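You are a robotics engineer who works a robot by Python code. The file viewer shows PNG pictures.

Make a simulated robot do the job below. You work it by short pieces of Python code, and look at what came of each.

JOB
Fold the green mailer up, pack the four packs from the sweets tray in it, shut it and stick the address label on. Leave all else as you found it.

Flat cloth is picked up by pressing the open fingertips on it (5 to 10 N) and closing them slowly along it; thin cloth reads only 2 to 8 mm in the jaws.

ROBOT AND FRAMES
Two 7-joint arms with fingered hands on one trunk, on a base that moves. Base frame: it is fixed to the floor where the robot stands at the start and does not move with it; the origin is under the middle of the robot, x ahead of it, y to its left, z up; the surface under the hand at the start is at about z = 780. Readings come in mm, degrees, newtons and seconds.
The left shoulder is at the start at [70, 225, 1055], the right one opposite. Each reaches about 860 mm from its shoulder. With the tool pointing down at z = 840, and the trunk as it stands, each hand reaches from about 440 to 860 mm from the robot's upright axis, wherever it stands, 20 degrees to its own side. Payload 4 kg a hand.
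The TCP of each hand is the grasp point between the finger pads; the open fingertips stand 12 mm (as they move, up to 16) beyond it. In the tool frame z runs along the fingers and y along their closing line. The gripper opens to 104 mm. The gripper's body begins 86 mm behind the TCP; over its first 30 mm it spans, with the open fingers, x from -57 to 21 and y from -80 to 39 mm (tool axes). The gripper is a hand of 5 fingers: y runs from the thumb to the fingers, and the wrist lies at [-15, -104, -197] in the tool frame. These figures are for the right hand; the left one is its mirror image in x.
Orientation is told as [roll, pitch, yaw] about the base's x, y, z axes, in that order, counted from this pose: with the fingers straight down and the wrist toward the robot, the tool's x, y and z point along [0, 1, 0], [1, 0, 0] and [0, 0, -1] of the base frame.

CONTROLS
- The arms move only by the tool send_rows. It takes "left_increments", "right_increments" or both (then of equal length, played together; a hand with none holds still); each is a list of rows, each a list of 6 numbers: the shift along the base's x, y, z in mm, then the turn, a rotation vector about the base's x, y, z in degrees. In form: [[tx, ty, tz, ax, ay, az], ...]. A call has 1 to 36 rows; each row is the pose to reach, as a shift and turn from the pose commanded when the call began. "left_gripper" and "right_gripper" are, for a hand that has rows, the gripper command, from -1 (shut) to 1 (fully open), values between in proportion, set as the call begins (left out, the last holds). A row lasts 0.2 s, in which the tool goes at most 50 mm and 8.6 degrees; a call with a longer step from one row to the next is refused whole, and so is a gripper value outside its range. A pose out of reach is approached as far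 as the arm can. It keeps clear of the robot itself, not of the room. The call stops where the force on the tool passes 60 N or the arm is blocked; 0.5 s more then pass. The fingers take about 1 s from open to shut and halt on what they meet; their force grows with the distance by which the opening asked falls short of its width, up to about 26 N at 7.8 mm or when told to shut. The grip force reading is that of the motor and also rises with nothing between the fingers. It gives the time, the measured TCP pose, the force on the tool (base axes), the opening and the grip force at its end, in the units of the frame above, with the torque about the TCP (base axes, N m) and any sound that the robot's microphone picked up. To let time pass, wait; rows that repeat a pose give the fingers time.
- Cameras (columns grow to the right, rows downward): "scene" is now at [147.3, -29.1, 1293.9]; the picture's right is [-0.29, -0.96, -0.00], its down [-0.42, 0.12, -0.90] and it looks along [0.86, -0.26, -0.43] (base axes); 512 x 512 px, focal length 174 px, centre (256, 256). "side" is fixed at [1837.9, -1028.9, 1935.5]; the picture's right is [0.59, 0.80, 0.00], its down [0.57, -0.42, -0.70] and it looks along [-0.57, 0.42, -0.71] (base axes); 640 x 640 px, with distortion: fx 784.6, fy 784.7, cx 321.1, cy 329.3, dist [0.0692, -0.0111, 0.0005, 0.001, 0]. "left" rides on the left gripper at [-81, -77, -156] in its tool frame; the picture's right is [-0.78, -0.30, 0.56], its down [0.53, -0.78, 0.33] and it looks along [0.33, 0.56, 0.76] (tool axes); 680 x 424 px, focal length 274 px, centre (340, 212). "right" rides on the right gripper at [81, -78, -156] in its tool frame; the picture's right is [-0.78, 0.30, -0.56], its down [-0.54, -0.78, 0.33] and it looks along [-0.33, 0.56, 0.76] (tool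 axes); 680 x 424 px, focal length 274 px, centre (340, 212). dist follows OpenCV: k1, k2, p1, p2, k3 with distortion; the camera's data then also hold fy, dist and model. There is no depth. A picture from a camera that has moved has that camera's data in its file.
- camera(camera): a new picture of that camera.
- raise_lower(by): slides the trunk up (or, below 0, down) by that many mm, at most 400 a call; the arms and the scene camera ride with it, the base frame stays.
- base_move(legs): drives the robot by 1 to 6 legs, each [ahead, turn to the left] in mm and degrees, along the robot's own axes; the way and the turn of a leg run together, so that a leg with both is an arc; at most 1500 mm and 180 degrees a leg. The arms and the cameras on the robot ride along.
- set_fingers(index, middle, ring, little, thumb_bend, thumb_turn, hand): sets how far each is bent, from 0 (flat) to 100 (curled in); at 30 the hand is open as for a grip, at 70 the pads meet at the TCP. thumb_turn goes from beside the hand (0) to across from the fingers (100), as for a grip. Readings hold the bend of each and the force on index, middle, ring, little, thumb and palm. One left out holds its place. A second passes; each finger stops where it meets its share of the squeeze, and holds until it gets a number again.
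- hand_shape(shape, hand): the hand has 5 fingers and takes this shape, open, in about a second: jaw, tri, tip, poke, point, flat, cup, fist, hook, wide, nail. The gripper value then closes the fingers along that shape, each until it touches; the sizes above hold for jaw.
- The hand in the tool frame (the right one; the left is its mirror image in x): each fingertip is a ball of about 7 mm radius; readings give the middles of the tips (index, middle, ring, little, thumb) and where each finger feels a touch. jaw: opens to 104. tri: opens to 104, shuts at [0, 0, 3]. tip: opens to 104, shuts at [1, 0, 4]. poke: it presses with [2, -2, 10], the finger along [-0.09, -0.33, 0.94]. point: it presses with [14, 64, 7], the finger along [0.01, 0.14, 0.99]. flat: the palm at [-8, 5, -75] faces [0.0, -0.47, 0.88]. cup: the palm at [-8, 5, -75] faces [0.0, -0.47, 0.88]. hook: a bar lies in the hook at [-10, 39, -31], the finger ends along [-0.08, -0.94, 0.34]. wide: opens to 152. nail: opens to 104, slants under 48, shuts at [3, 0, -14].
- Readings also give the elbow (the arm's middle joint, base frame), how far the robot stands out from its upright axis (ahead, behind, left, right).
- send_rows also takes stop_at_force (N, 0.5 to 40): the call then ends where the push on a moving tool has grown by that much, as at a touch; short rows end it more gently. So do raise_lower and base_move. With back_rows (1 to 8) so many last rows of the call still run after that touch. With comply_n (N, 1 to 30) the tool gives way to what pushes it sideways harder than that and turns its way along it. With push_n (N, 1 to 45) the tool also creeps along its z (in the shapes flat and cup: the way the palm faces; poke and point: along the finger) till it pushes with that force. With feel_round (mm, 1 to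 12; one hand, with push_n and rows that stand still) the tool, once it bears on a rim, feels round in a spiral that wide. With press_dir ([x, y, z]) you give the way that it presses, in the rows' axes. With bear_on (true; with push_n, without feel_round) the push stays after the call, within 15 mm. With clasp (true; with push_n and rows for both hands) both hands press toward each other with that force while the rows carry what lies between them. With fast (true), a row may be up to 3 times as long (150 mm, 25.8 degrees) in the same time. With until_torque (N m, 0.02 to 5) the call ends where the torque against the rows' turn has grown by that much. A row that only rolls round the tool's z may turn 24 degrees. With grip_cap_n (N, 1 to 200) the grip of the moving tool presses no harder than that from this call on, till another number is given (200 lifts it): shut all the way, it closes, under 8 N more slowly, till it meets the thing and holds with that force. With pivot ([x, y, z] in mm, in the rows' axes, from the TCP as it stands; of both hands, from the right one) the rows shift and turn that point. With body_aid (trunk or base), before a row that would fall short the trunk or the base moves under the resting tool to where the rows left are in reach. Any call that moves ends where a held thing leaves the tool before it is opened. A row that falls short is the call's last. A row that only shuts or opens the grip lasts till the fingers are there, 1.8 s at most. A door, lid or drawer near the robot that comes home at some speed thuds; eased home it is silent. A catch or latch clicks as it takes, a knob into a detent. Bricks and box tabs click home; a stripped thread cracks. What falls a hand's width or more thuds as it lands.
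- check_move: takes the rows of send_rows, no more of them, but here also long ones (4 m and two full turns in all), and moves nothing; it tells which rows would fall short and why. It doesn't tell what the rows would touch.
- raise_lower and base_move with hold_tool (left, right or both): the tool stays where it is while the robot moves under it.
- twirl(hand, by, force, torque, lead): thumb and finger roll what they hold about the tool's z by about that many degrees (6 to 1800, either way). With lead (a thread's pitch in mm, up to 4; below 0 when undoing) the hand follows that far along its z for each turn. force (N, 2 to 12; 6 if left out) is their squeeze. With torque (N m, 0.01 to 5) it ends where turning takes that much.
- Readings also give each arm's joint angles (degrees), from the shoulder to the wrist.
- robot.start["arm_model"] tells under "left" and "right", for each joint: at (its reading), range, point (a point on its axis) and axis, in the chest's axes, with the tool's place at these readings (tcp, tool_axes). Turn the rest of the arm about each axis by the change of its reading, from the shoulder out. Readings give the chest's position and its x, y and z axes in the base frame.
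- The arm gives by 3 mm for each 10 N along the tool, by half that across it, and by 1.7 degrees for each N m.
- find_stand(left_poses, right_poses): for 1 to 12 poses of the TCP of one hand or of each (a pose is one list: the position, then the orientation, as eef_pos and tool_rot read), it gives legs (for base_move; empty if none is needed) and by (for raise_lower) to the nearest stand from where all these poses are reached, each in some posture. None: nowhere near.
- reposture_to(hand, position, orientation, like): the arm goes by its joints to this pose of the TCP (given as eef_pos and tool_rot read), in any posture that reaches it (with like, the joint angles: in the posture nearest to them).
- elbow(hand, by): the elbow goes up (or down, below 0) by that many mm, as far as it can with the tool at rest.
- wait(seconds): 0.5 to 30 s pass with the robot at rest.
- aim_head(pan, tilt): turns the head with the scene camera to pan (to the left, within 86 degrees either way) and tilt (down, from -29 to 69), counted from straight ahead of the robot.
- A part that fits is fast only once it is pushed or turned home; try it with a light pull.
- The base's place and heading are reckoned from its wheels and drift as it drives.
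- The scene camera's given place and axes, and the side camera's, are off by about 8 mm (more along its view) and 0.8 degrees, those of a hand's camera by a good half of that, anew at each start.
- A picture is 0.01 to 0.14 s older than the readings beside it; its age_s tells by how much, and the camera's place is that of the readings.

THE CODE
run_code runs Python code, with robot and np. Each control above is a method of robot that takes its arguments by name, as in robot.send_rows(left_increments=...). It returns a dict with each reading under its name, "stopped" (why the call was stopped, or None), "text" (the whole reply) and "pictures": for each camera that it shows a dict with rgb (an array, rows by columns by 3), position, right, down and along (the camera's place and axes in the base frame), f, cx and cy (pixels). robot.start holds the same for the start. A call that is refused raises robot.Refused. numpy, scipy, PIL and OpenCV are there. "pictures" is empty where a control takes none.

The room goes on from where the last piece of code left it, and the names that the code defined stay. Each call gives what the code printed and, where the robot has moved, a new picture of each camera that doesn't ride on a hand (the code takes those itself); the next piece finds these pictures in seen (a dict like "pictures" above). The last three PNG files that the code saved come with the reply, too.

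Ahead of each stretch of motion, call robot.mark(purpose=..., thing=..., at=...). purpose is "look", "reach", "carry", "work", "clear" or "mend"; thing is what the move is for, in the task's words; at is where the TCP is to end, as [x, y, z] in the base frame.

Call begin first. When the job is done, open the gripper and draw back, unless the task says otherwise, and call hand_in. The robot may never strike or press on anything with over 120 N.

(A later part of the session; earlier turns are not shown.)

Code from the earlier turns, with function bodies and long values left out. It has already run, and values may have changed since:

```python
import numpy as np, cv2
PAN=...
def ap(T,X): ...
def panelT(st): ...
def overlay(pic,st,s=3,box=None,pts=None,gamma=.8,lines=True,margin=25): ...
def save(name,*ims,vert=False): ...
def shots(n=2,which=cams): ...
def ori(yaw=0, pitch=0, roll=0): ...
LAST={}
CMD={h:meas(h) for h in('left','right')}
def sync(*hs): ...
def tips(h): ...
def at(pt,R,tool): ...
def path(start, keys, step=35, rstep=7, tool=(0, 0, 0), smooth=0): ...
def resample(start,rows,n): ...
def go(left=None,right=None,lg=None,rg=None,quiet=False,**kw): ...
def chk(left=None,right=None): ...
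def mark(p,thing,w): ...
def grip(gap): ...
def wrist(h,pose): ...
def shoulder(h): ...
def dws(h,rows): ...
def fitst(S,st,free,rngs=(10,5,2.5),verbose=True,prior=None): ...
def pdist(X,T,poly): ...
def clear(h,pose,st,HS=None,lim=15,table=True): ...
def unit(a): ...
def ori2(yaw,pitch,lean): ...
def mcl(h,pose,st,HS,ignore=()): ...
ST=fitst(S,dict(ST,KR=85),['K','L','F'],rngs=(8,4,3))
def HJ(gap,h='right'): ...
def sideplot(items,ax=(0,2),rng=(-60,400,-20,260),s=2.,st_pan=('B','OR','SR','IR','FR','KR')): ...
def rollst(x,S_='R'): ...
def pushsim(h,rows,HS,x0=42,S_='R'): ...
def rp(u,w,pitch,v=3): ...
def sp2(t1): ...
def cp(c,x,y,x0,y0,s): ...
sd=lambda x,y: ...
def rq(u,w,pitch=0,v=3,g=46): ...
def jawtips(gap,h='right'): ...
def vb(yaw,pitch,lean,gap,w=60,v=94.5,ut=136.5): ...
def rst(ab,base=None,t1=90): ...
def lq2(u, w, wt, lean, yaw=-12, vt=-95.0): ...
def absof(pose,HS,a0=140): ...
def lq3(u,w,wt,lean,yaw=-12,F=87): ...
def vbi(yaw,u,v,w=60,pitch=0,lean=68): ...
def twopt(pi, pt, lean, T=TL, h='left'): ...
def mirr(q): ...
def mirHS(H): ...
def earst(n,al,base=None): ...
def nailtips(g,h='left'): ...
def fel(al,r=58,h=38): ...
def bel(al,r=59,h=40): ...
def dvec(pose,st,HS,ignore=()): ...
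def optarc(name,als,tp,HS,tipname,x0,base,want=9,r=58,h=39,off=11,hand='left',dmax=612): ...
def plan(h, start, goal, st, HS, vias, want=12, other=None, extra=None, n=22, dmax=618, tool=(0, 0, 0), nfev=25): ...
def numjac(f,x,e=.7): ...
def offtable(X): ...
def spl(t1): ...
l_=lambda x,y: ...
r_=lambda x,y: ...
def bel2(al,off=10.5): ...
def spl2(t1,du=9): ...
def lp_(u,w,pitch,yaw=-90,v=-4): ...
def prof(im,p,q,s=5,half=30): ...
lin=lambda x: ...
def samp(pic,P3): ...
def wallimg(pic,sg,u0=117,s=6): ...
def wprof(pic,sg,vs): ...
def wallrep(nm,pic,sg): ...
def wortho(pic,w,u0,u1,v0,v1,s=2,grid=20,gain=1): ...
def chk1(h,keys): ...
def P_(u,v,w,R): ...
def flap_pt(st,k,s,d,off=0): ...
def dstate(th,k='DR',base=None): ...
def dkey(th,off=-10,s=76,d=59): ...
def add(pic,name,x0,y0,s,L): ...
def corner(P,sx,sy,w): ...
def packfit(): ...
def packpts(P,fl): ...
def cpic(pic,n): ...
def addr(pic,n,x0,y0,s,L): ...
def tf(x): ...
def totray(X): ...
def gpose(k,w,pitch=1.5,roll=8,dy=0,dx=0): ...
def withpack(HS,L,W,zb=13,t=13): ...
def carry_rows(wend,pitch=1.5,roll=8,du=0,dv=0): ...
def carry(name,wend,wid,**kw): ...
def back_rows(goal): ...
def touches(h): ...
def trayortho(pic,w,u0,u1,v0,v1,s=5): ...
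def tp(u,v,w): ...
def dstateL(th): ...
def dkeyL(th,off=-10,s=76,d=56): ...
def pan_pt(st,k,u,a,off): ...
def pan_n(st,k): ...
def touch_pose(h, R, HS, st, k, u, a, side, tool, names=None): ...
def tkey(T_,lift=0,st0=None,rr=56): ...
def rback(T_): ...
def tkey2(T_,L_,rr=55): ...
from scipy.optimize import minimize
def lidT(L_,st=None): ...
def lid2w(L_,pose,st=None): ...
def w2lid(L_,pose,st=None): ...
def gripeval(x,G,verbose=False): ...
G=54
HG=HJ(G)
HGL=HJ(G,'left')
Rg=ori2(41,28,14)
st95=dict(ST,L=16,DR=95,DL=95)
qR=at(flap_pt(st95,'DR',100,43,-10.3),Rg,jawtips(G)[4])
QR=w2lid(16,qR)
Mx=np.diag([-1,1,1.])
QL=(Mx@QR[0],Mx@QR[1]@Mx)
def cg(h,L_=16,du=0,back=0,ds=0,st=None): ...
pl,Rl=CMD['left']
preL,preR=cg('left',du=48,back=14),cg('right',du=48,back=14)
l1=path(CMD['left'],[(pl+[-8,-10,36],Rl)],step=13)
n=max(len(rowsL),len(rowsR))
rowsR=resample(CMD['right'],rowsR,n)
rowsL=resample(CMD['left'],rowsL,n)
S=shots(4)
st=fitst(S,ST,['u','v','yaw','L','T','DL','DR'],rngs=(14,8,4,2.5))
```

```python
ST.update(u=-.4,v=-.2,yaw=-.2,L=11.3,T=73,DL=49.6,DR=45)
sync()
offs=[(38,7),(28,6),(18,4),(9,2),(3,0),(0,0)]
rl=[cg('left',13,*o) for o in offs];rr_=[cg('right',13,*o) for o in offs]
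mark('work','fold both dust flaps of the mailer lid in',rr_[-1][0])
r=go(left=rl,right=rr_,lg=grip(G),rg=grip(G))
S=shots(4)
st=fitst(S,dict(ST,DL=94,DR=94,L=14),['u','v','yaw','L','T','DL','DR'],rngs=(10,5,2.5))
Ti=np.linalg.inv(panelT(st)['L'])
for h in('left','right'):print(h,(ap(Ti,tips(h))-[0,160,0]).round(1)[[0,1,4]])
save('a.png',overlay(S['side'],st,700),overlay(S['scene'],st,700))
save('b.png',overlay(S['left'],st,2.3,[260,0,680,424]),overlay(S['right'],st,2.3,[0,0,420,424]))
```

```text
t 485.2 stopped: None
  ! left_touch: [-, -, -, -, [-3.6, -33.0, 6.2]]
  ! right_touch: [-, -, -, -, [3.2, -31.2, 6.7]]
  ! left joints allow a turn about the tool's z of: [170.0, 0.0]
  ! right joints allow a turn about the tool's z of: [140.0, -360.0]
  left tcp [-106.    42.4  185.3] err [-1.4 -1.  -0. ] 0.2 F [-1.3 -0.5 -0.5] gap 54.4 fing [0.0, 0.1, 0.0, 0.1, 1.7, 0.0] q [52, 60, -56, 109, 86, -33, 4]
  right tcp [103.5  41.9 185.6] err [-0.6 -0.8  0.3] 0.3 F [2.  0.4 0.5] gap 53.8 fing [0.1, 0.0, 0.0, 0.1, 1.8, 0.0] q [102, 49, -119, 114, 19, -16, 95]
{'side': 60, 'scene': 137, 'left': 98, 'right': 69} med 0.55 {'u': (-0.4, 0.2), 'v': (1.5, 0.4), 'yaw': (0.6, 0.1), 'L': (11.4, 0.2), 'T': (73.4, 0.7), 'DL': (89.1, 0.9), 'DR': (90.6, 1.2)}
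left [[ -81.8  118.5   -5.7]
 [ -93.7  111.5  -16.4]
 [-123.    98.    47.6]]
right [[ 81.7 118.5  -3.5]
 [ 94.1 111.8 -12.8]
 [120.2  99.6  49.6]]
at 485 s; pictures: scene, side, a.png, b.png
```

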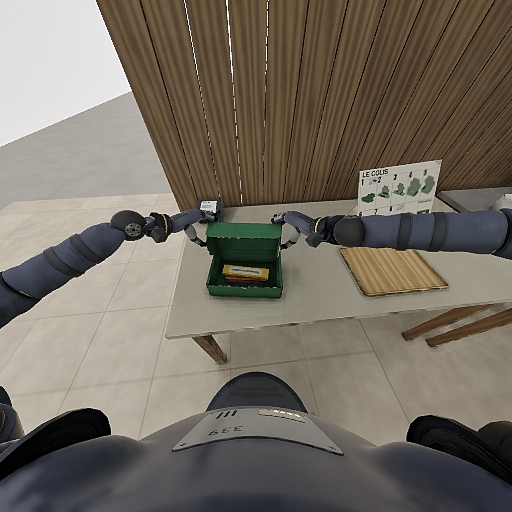

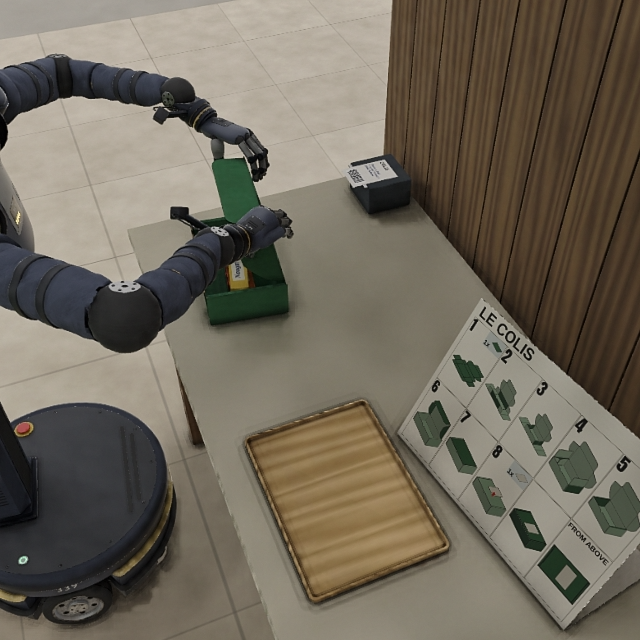

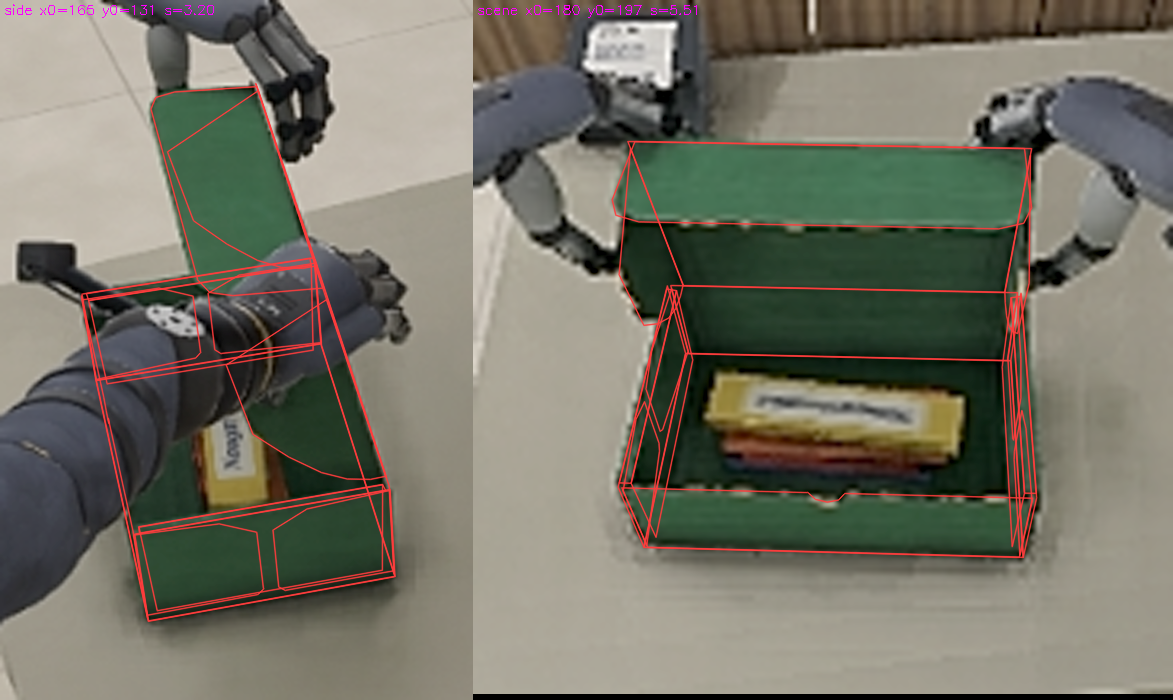

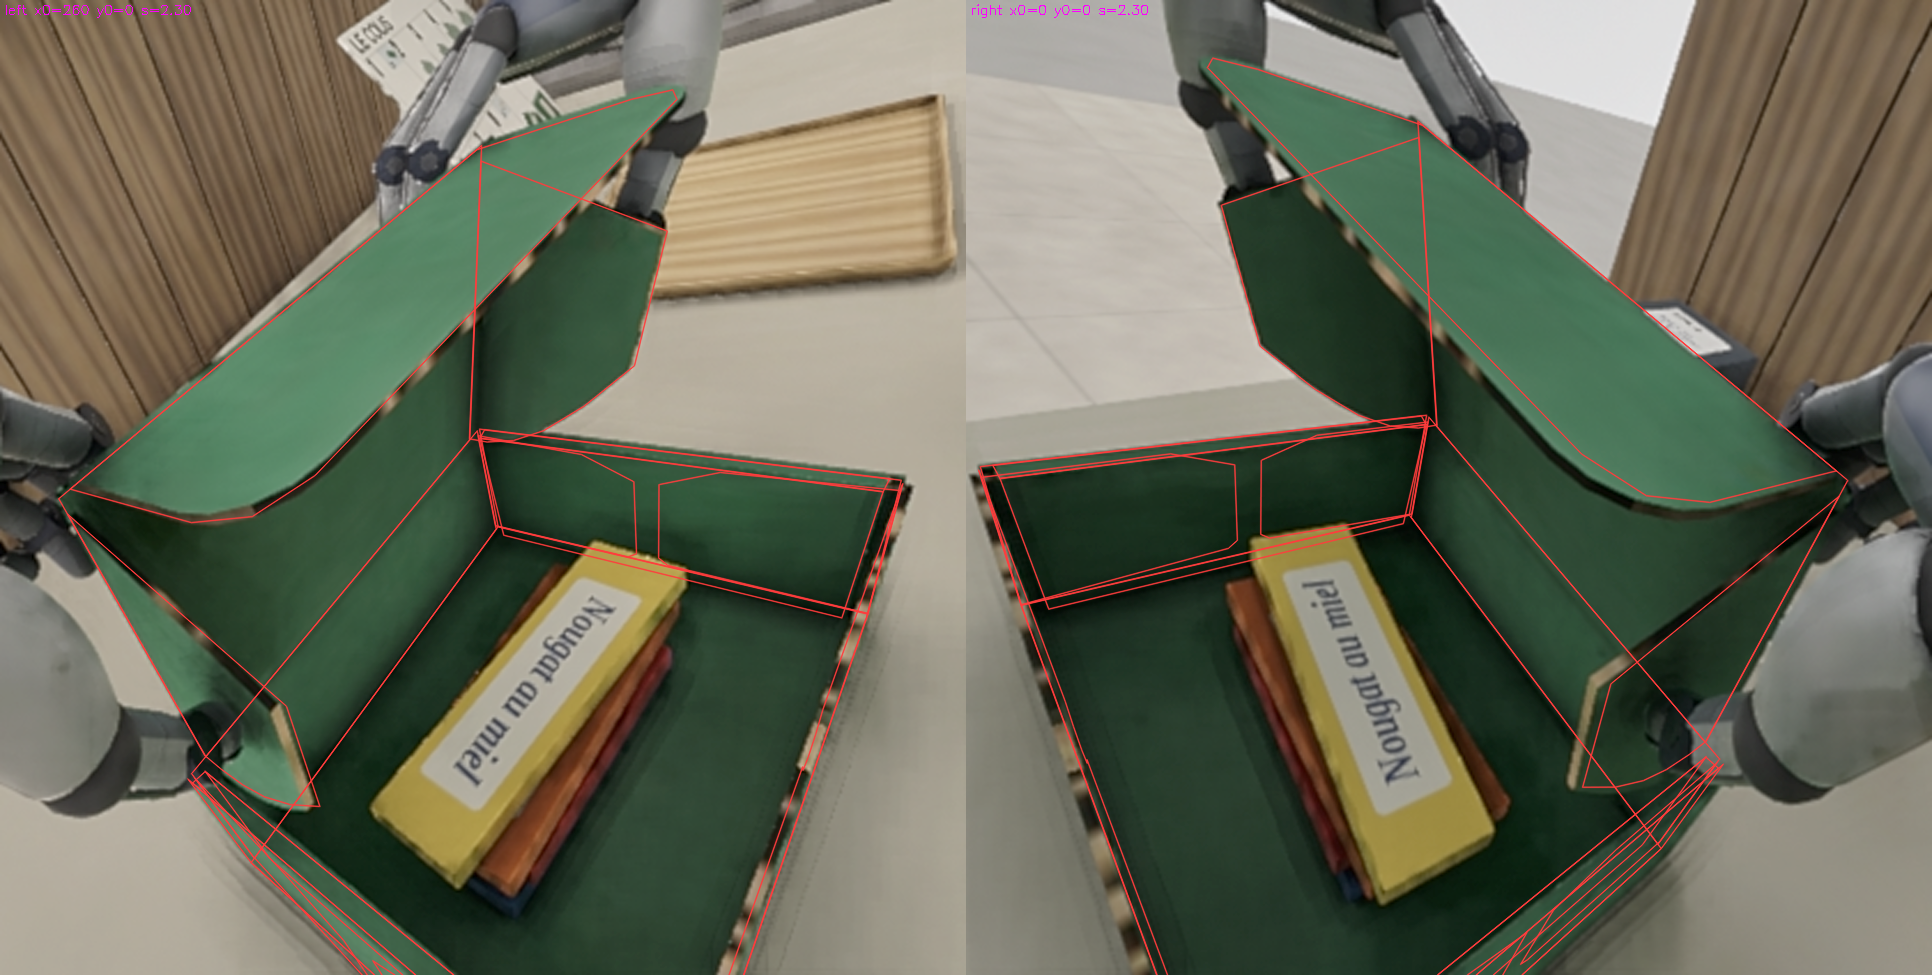

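```python
Ls=[13,16,21,27,33]
rl=[cg('left',L_,-4.5,0,-(L_-13)*.1) for L_ in Ls];rr_=[cg('right',L_,-1,0,-(L_-13)*.1) for L_ in Ls]
mark('work','lower the mailer lid with the dust flaps inside',rr_[-1][0])
r=go(left=rl,right=rr_,lg=grip(G),rg=grip(G))
S=shots(4)
st=fitst(S,dict(ST,DL=93,DR=93,L=33),['u','v','yaw','L','T','DL','DR'],rngs=(10,5,2.5))
Ti=np.linalg.inv(panelT(st)['L'])
for h in('left','right'):print(h,(ap(Ti,tips(h))-[0,160,0]).round(1)[[0,1,4]])
save('a.png',overlay(S['side'],st,700),overlay(S['scene'],st,700))
save('b.png',overlay(S['left'],st,2.3,[260,0,680,424],lines=False),overlay(S['right'],st,2.3,[0,0,420,424],lines=False))
```

```text
t 486.8 stopped: None
  ! left_touch: [[-9.4, 30.0, 4.1], -, -, -, [-4.7, -30.1, 5.2]]
  ! right_touch: [[9.4, 29.9, 4.1], -, -, -, [5.3, -30.7, 4.8]]
  ! left joints allow a turn about the tool's z of: [0.0, -120.0]
  ! right joints allow a turn about the tool's z of: [130.0, -290.0]
  left tcp [-101.3   10.5  164. ] err [-1.1 -0.6 -0.1] 0.4 F [-2.1 -0.6  1. ] gap 53.5 fing [0.4, 0.1, 0.0, 0.0, 1.8, 0.0] q [32, 65, -49, 120, 54, -11, 14]
  right tcp [102.4  10.8 164.9] err [-0.7  0.4  0.8] 0.3 F [1.4 0.2 2.2] gap 53.5 fing [1.0, 0.0, 0.0, 0.0, 1.8, 0.0] q [72, 56, -97, 124, -20, -28, 96]
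{'side': 82, 'scene': 114, 'left': 54, 'right': 52} med 0.46 {'u': (-1.2, 0.3), 'v': (0.4, 0.2), 'yaw': (-0.4, 0.1), 'L': (30.4, 0.1), 'T': (72.3, 0.7), 'DL': (93.5, 1.3), 'DR': (87.1, 2.2)}
left [[ -76.8  117.3   -4.9]
 [ -89.3  110.   -13.9]
 [-115.4   97.9   48.4]]
right [[ 80.  116.3  -6.7]
 [ 92.7 109.7 -15. ]
 [119.9  96.6  48.1]]
at 487 s; pictures: scene, side, a.png, b.png
```

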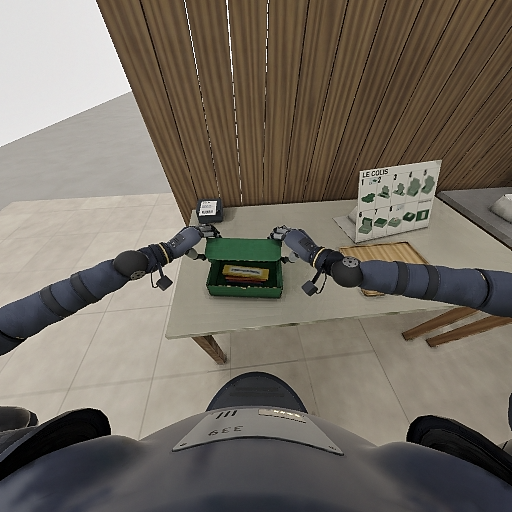

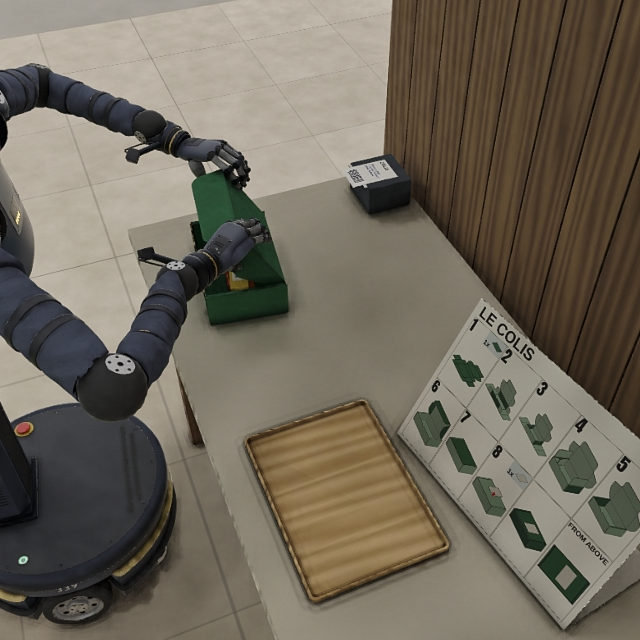

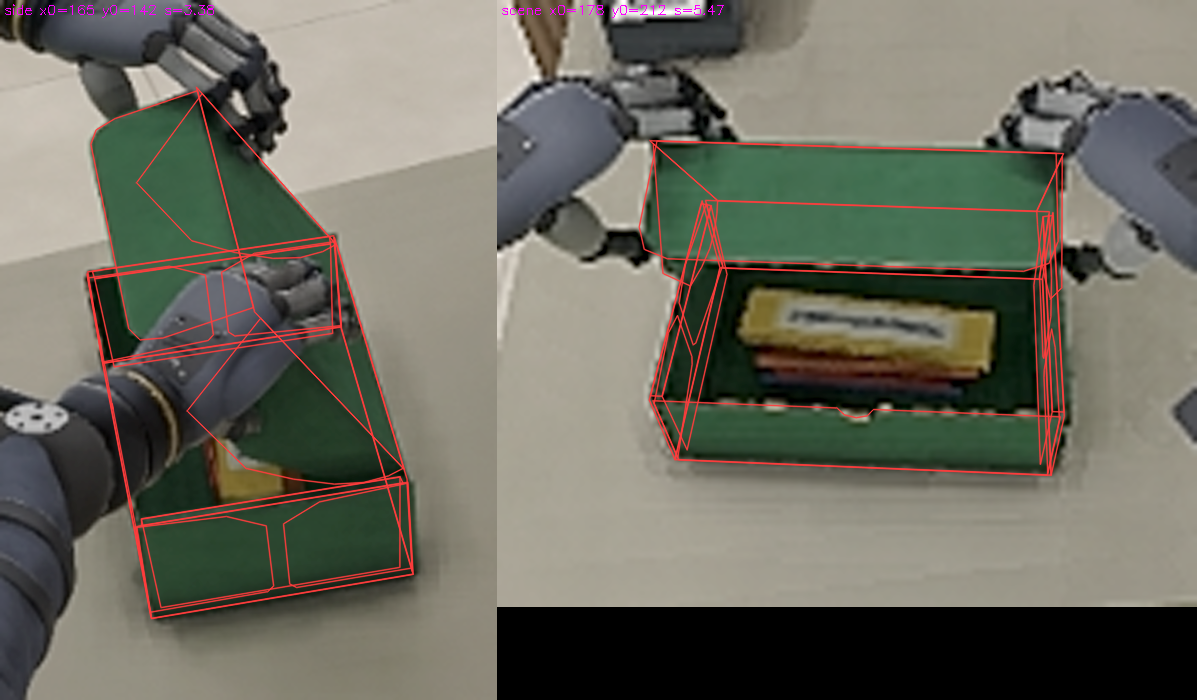

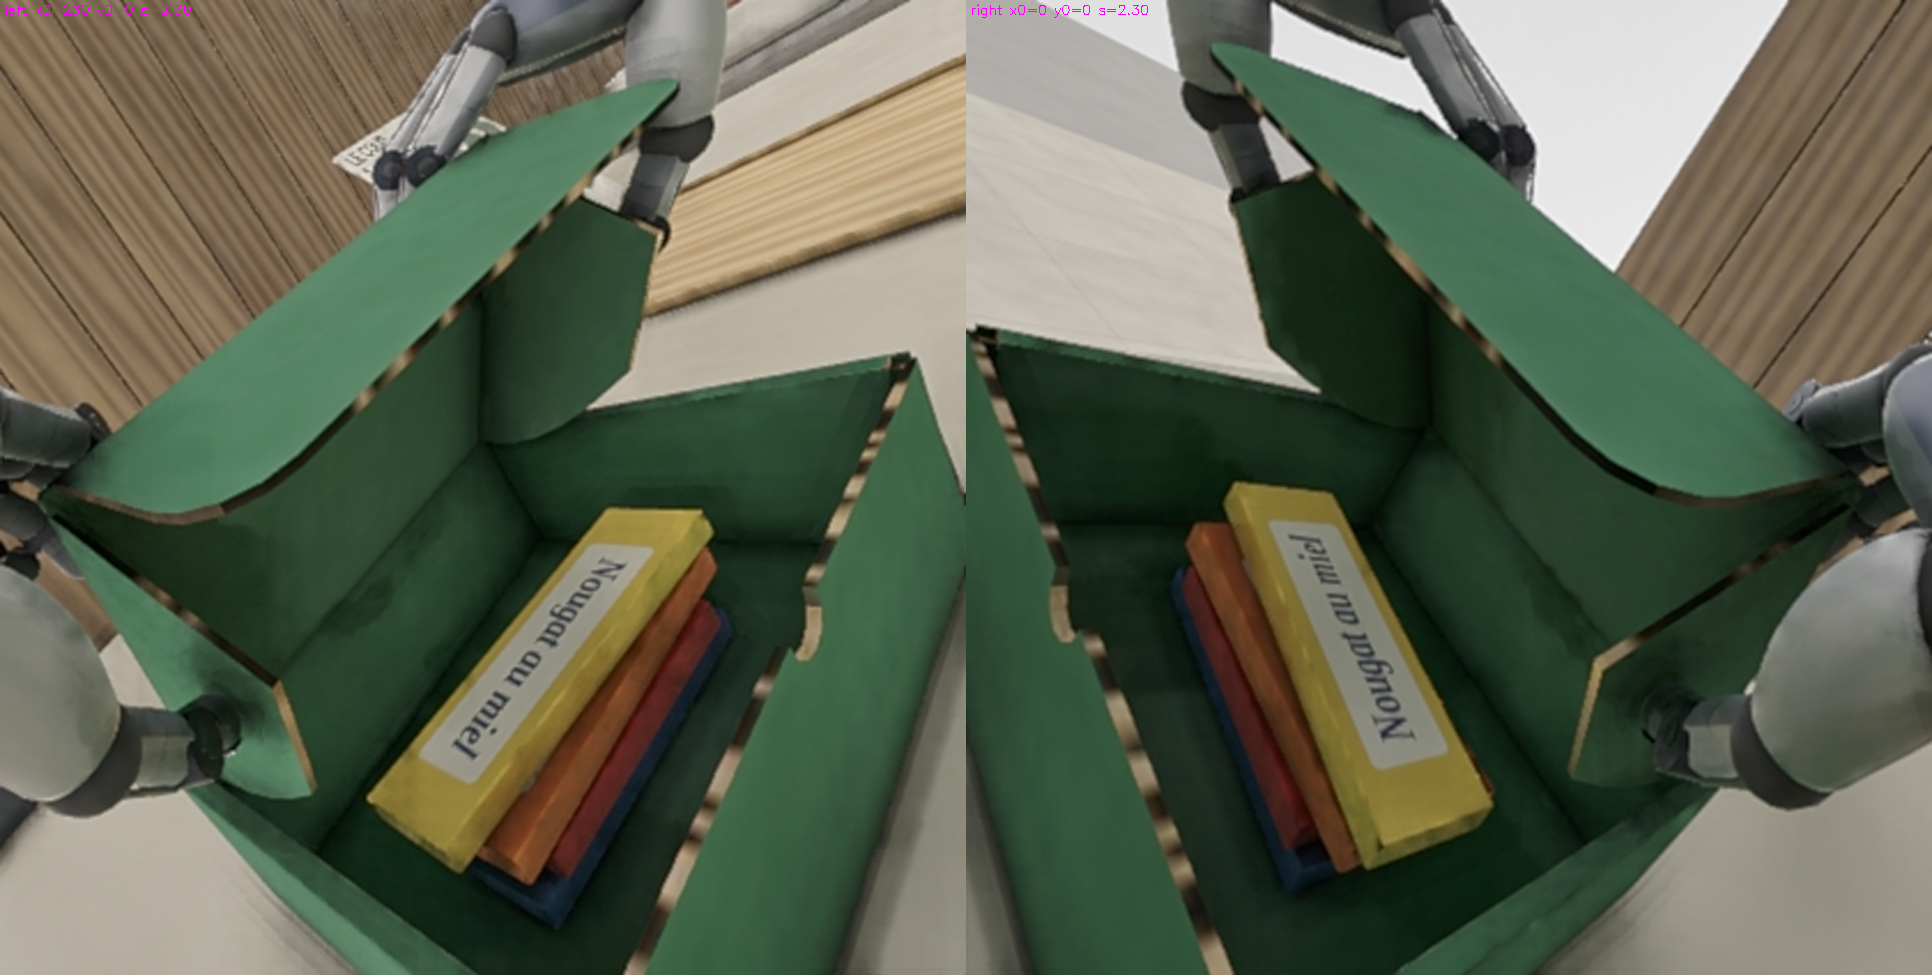

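```python
Ls=[(39,-4,-1),(45,0,3),(51,10,12),(57.5,19,20)]
rl=[cg('left',L_,a,0,-2) for L_,a,b in Ls];rr_=[cg('right',L_,b,0,-2) for L_,a,b in Ls]
for q,(L_,a,b) in zip(rl,Ls):print(clear('left',q,dict(ST,L=L_,DL=89,DR=89),HGL,lim=10))
mark('work','lower the mailer lid with the dust flaps inside',rr_[-1][0])
r=go(left=rl,right=rr_,lg=grip(G),rg=grip(G))
S=shots(4)
st=fitst(S,dict(ST,DL=89,DR=89,L=55),['u','v','yaw','L','T'],rngs=(10,5,2.5))
Ti=np.linalg.inv(panelT(st)['L'])
for h in('left','right'):print(h,(ap(Ti,tips(h))-[0,160,0]).round(1)[[0,1,4]])
save('a.png',overlay(S['side'],st,700),overlay(S['scene'],st,700))
save('b.png',overlay(S['left'],st,2.3,[260,0,680,424]),overlay(S['right'],st,2.3,[0,0,420,424]))
```

```text
{('thumb_tip', 'DL'): -9, ('index_tip', 'L'): 1, ('thumb', 'DL'): 4, ('index', 'L'): 6, ('index', 'T'): 7}
{('thumb_tip', 'DL'): -5, ('index_tip', 'L'): 1, ('index', 'L'): 6, ('index', 'T'): 7, ('thumb', 'DL'): 8}
{('index_tip', 'L'): 1, ('thumb_tip', 'DL'): 5, ('index', 'L'): 6, ('index', 'T'): 7}
{('index_tip', 'L'): 1, ('index', 'L'): 7, ('index', 'DL'): 9, ('index', 'T'): 9, ('index_tip', 'DL'): 10}
t 488.2 stopped: None
  ! left_touch: [[-8.6, 30.0, 4.4], -, -, -, -]
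  ! right_touch: [[9.1, 30.0, 4.0], -, -, -, -]
  ! left joints allow a turn about the tool's z of: [230.0, -60.0]
  ! right joints allow a turn about the tool's z of: [170.0, -100.0]
  left tcp [-123.5  -16.3  127.5] err [0.3 0.6 0.3] 0.3 F [-0.5  0.3  0.8] gap 54.7 fing [1.0, 0.1, 0.1, 0.1, 0.1, 0.1] q [3, 60, -34, 114, 33, 18, 3]
  right tcp [123.6 -17.8 128.3] err [-0.4 -0.1  1.1] 0.4 F [-0.9  1.7  1.5] gap 53.8 fing [2.1, 0.0, 0.1, 0.1, 0.1, 0.0] q [43, 58, -86, 120, -80, -35, 118]
{'side': 79, 'scene': 119, 'left': 17, 'right': 34} med 0.37 {'u': (-1.9, 0.3), 'v': (0.4, 0.3), 'yaw': (0.1, 0.2), 'L': (53.9, 0.1), 'T': (70.9, 0.5)}
left [[ -98.4  115.8   -3.7]
 [-110.6  109.2  -13.9]
 [-137.8   95.    49.7]]
right [[102.  117.5  -4.5]
 [114.8 111.  -12.8]
 [140.9  96.7  49. ]]
at 488 s; pictures: scene, side, a.png, b.png
```

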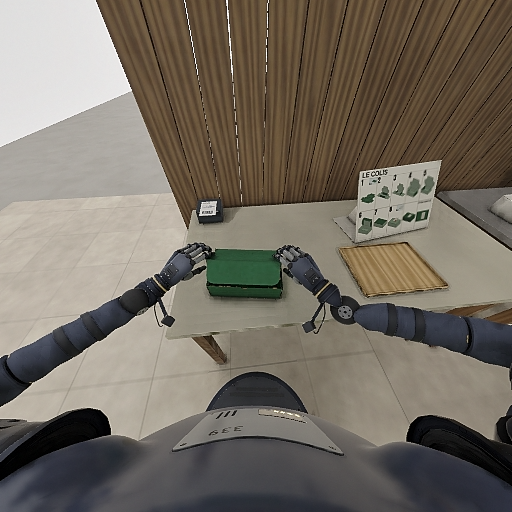

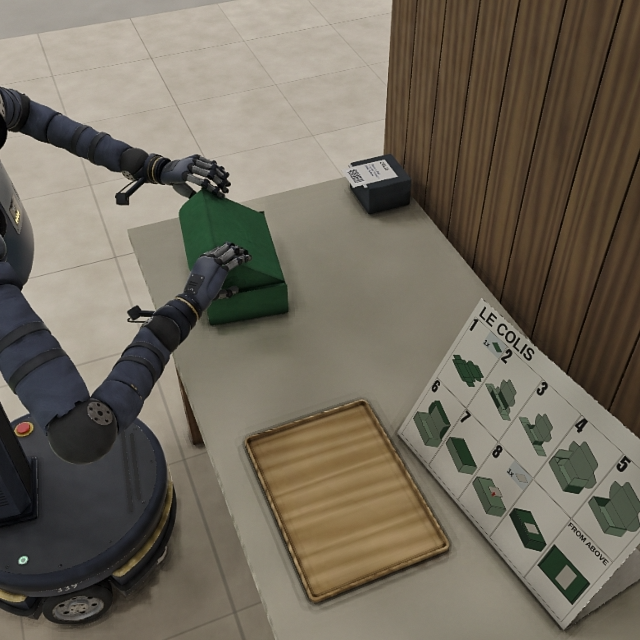

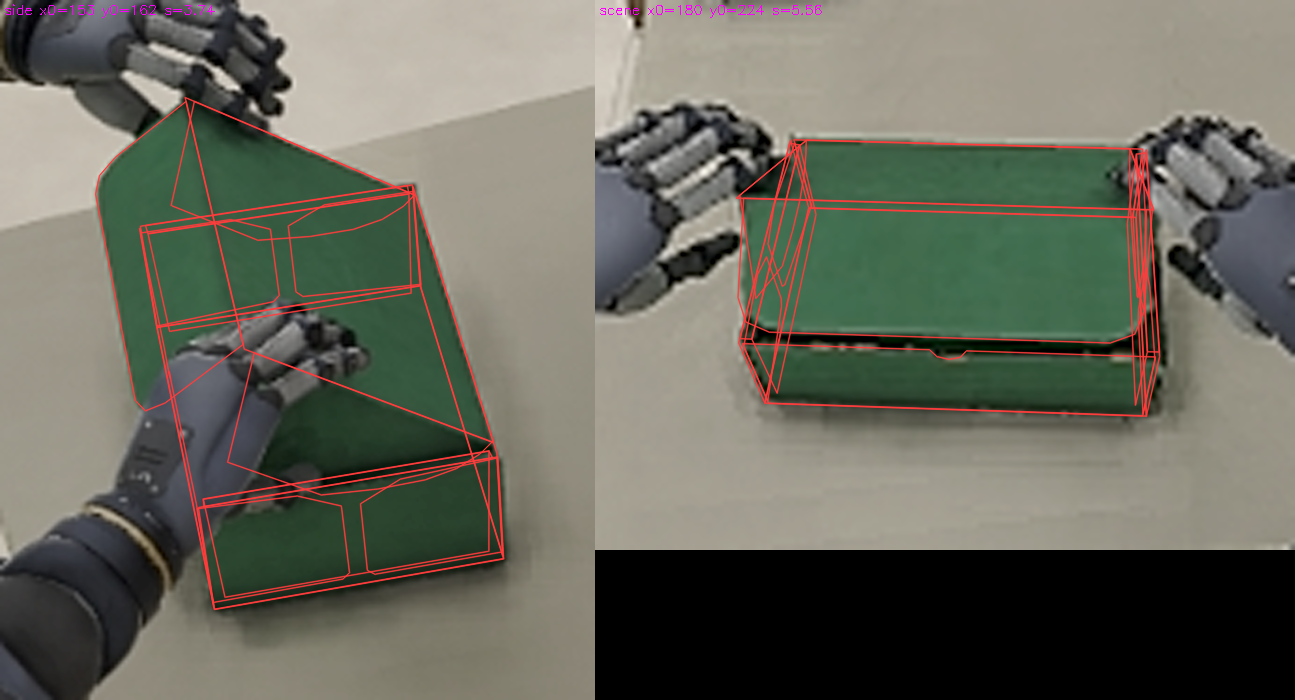

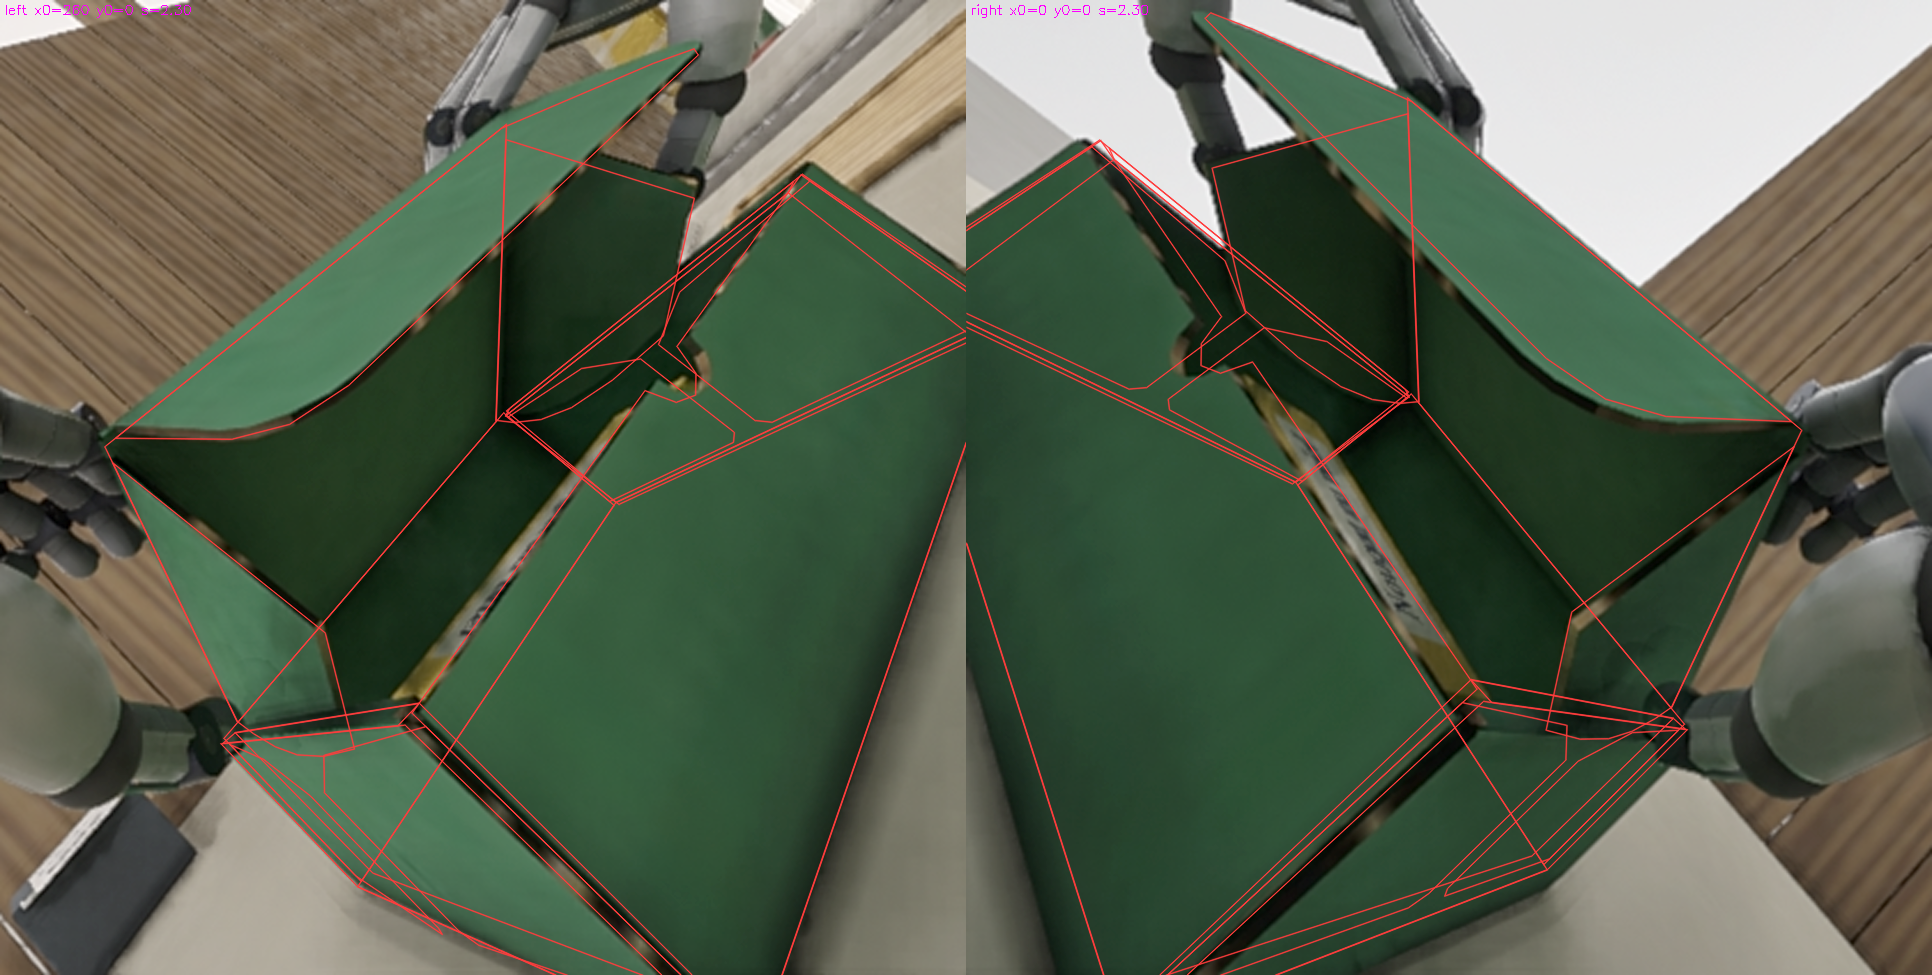

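```python
ST.update(st)
S=shots(2)
print(S.keys())
save('a.png',overlay(S['side'],ST,s=4),overlay(S['scene'],ST,s=4))
save('b.png',overlay(S['left'],ST,s=2,box=(0,0,680,424),lines=False),overlay(S['right'],ST,s=2,box=(0,0,680,424),lines=False),vert=True)
print(tips('left'),tips('right'))
print(touches('left'),touches('right'))
```

```text
dict_keys(['side', 'scene', 'left', 'right'])
[[-100.20998      -9.19166089  152.23477798]
 [-112.43449348    2.11637905  156.57868211]
 [-126.43592908   10.52204731  163.22883565]
 [-142.11596355   11.06417507  174.8586515 ]
 [-139.58178411  -23.96925095   96.77647046]] [[100.18264419  -9.70699557 153.84081865]
 [112.87777845   0.50055619 156.76988901]
 [125.80504263   8.48503273 164.84230968]
 [141.56012302   9.95002465 175.37232584]
 [139.0304228  -24.27748357  98.41410147]]
[(0, array([-100.40707897,  -10.89423545,  148.18849674]))] [(0, array([100.17821473, -13.18224395, 148.99286763]))]
at 488 s; pictures: a.png, b.png
```

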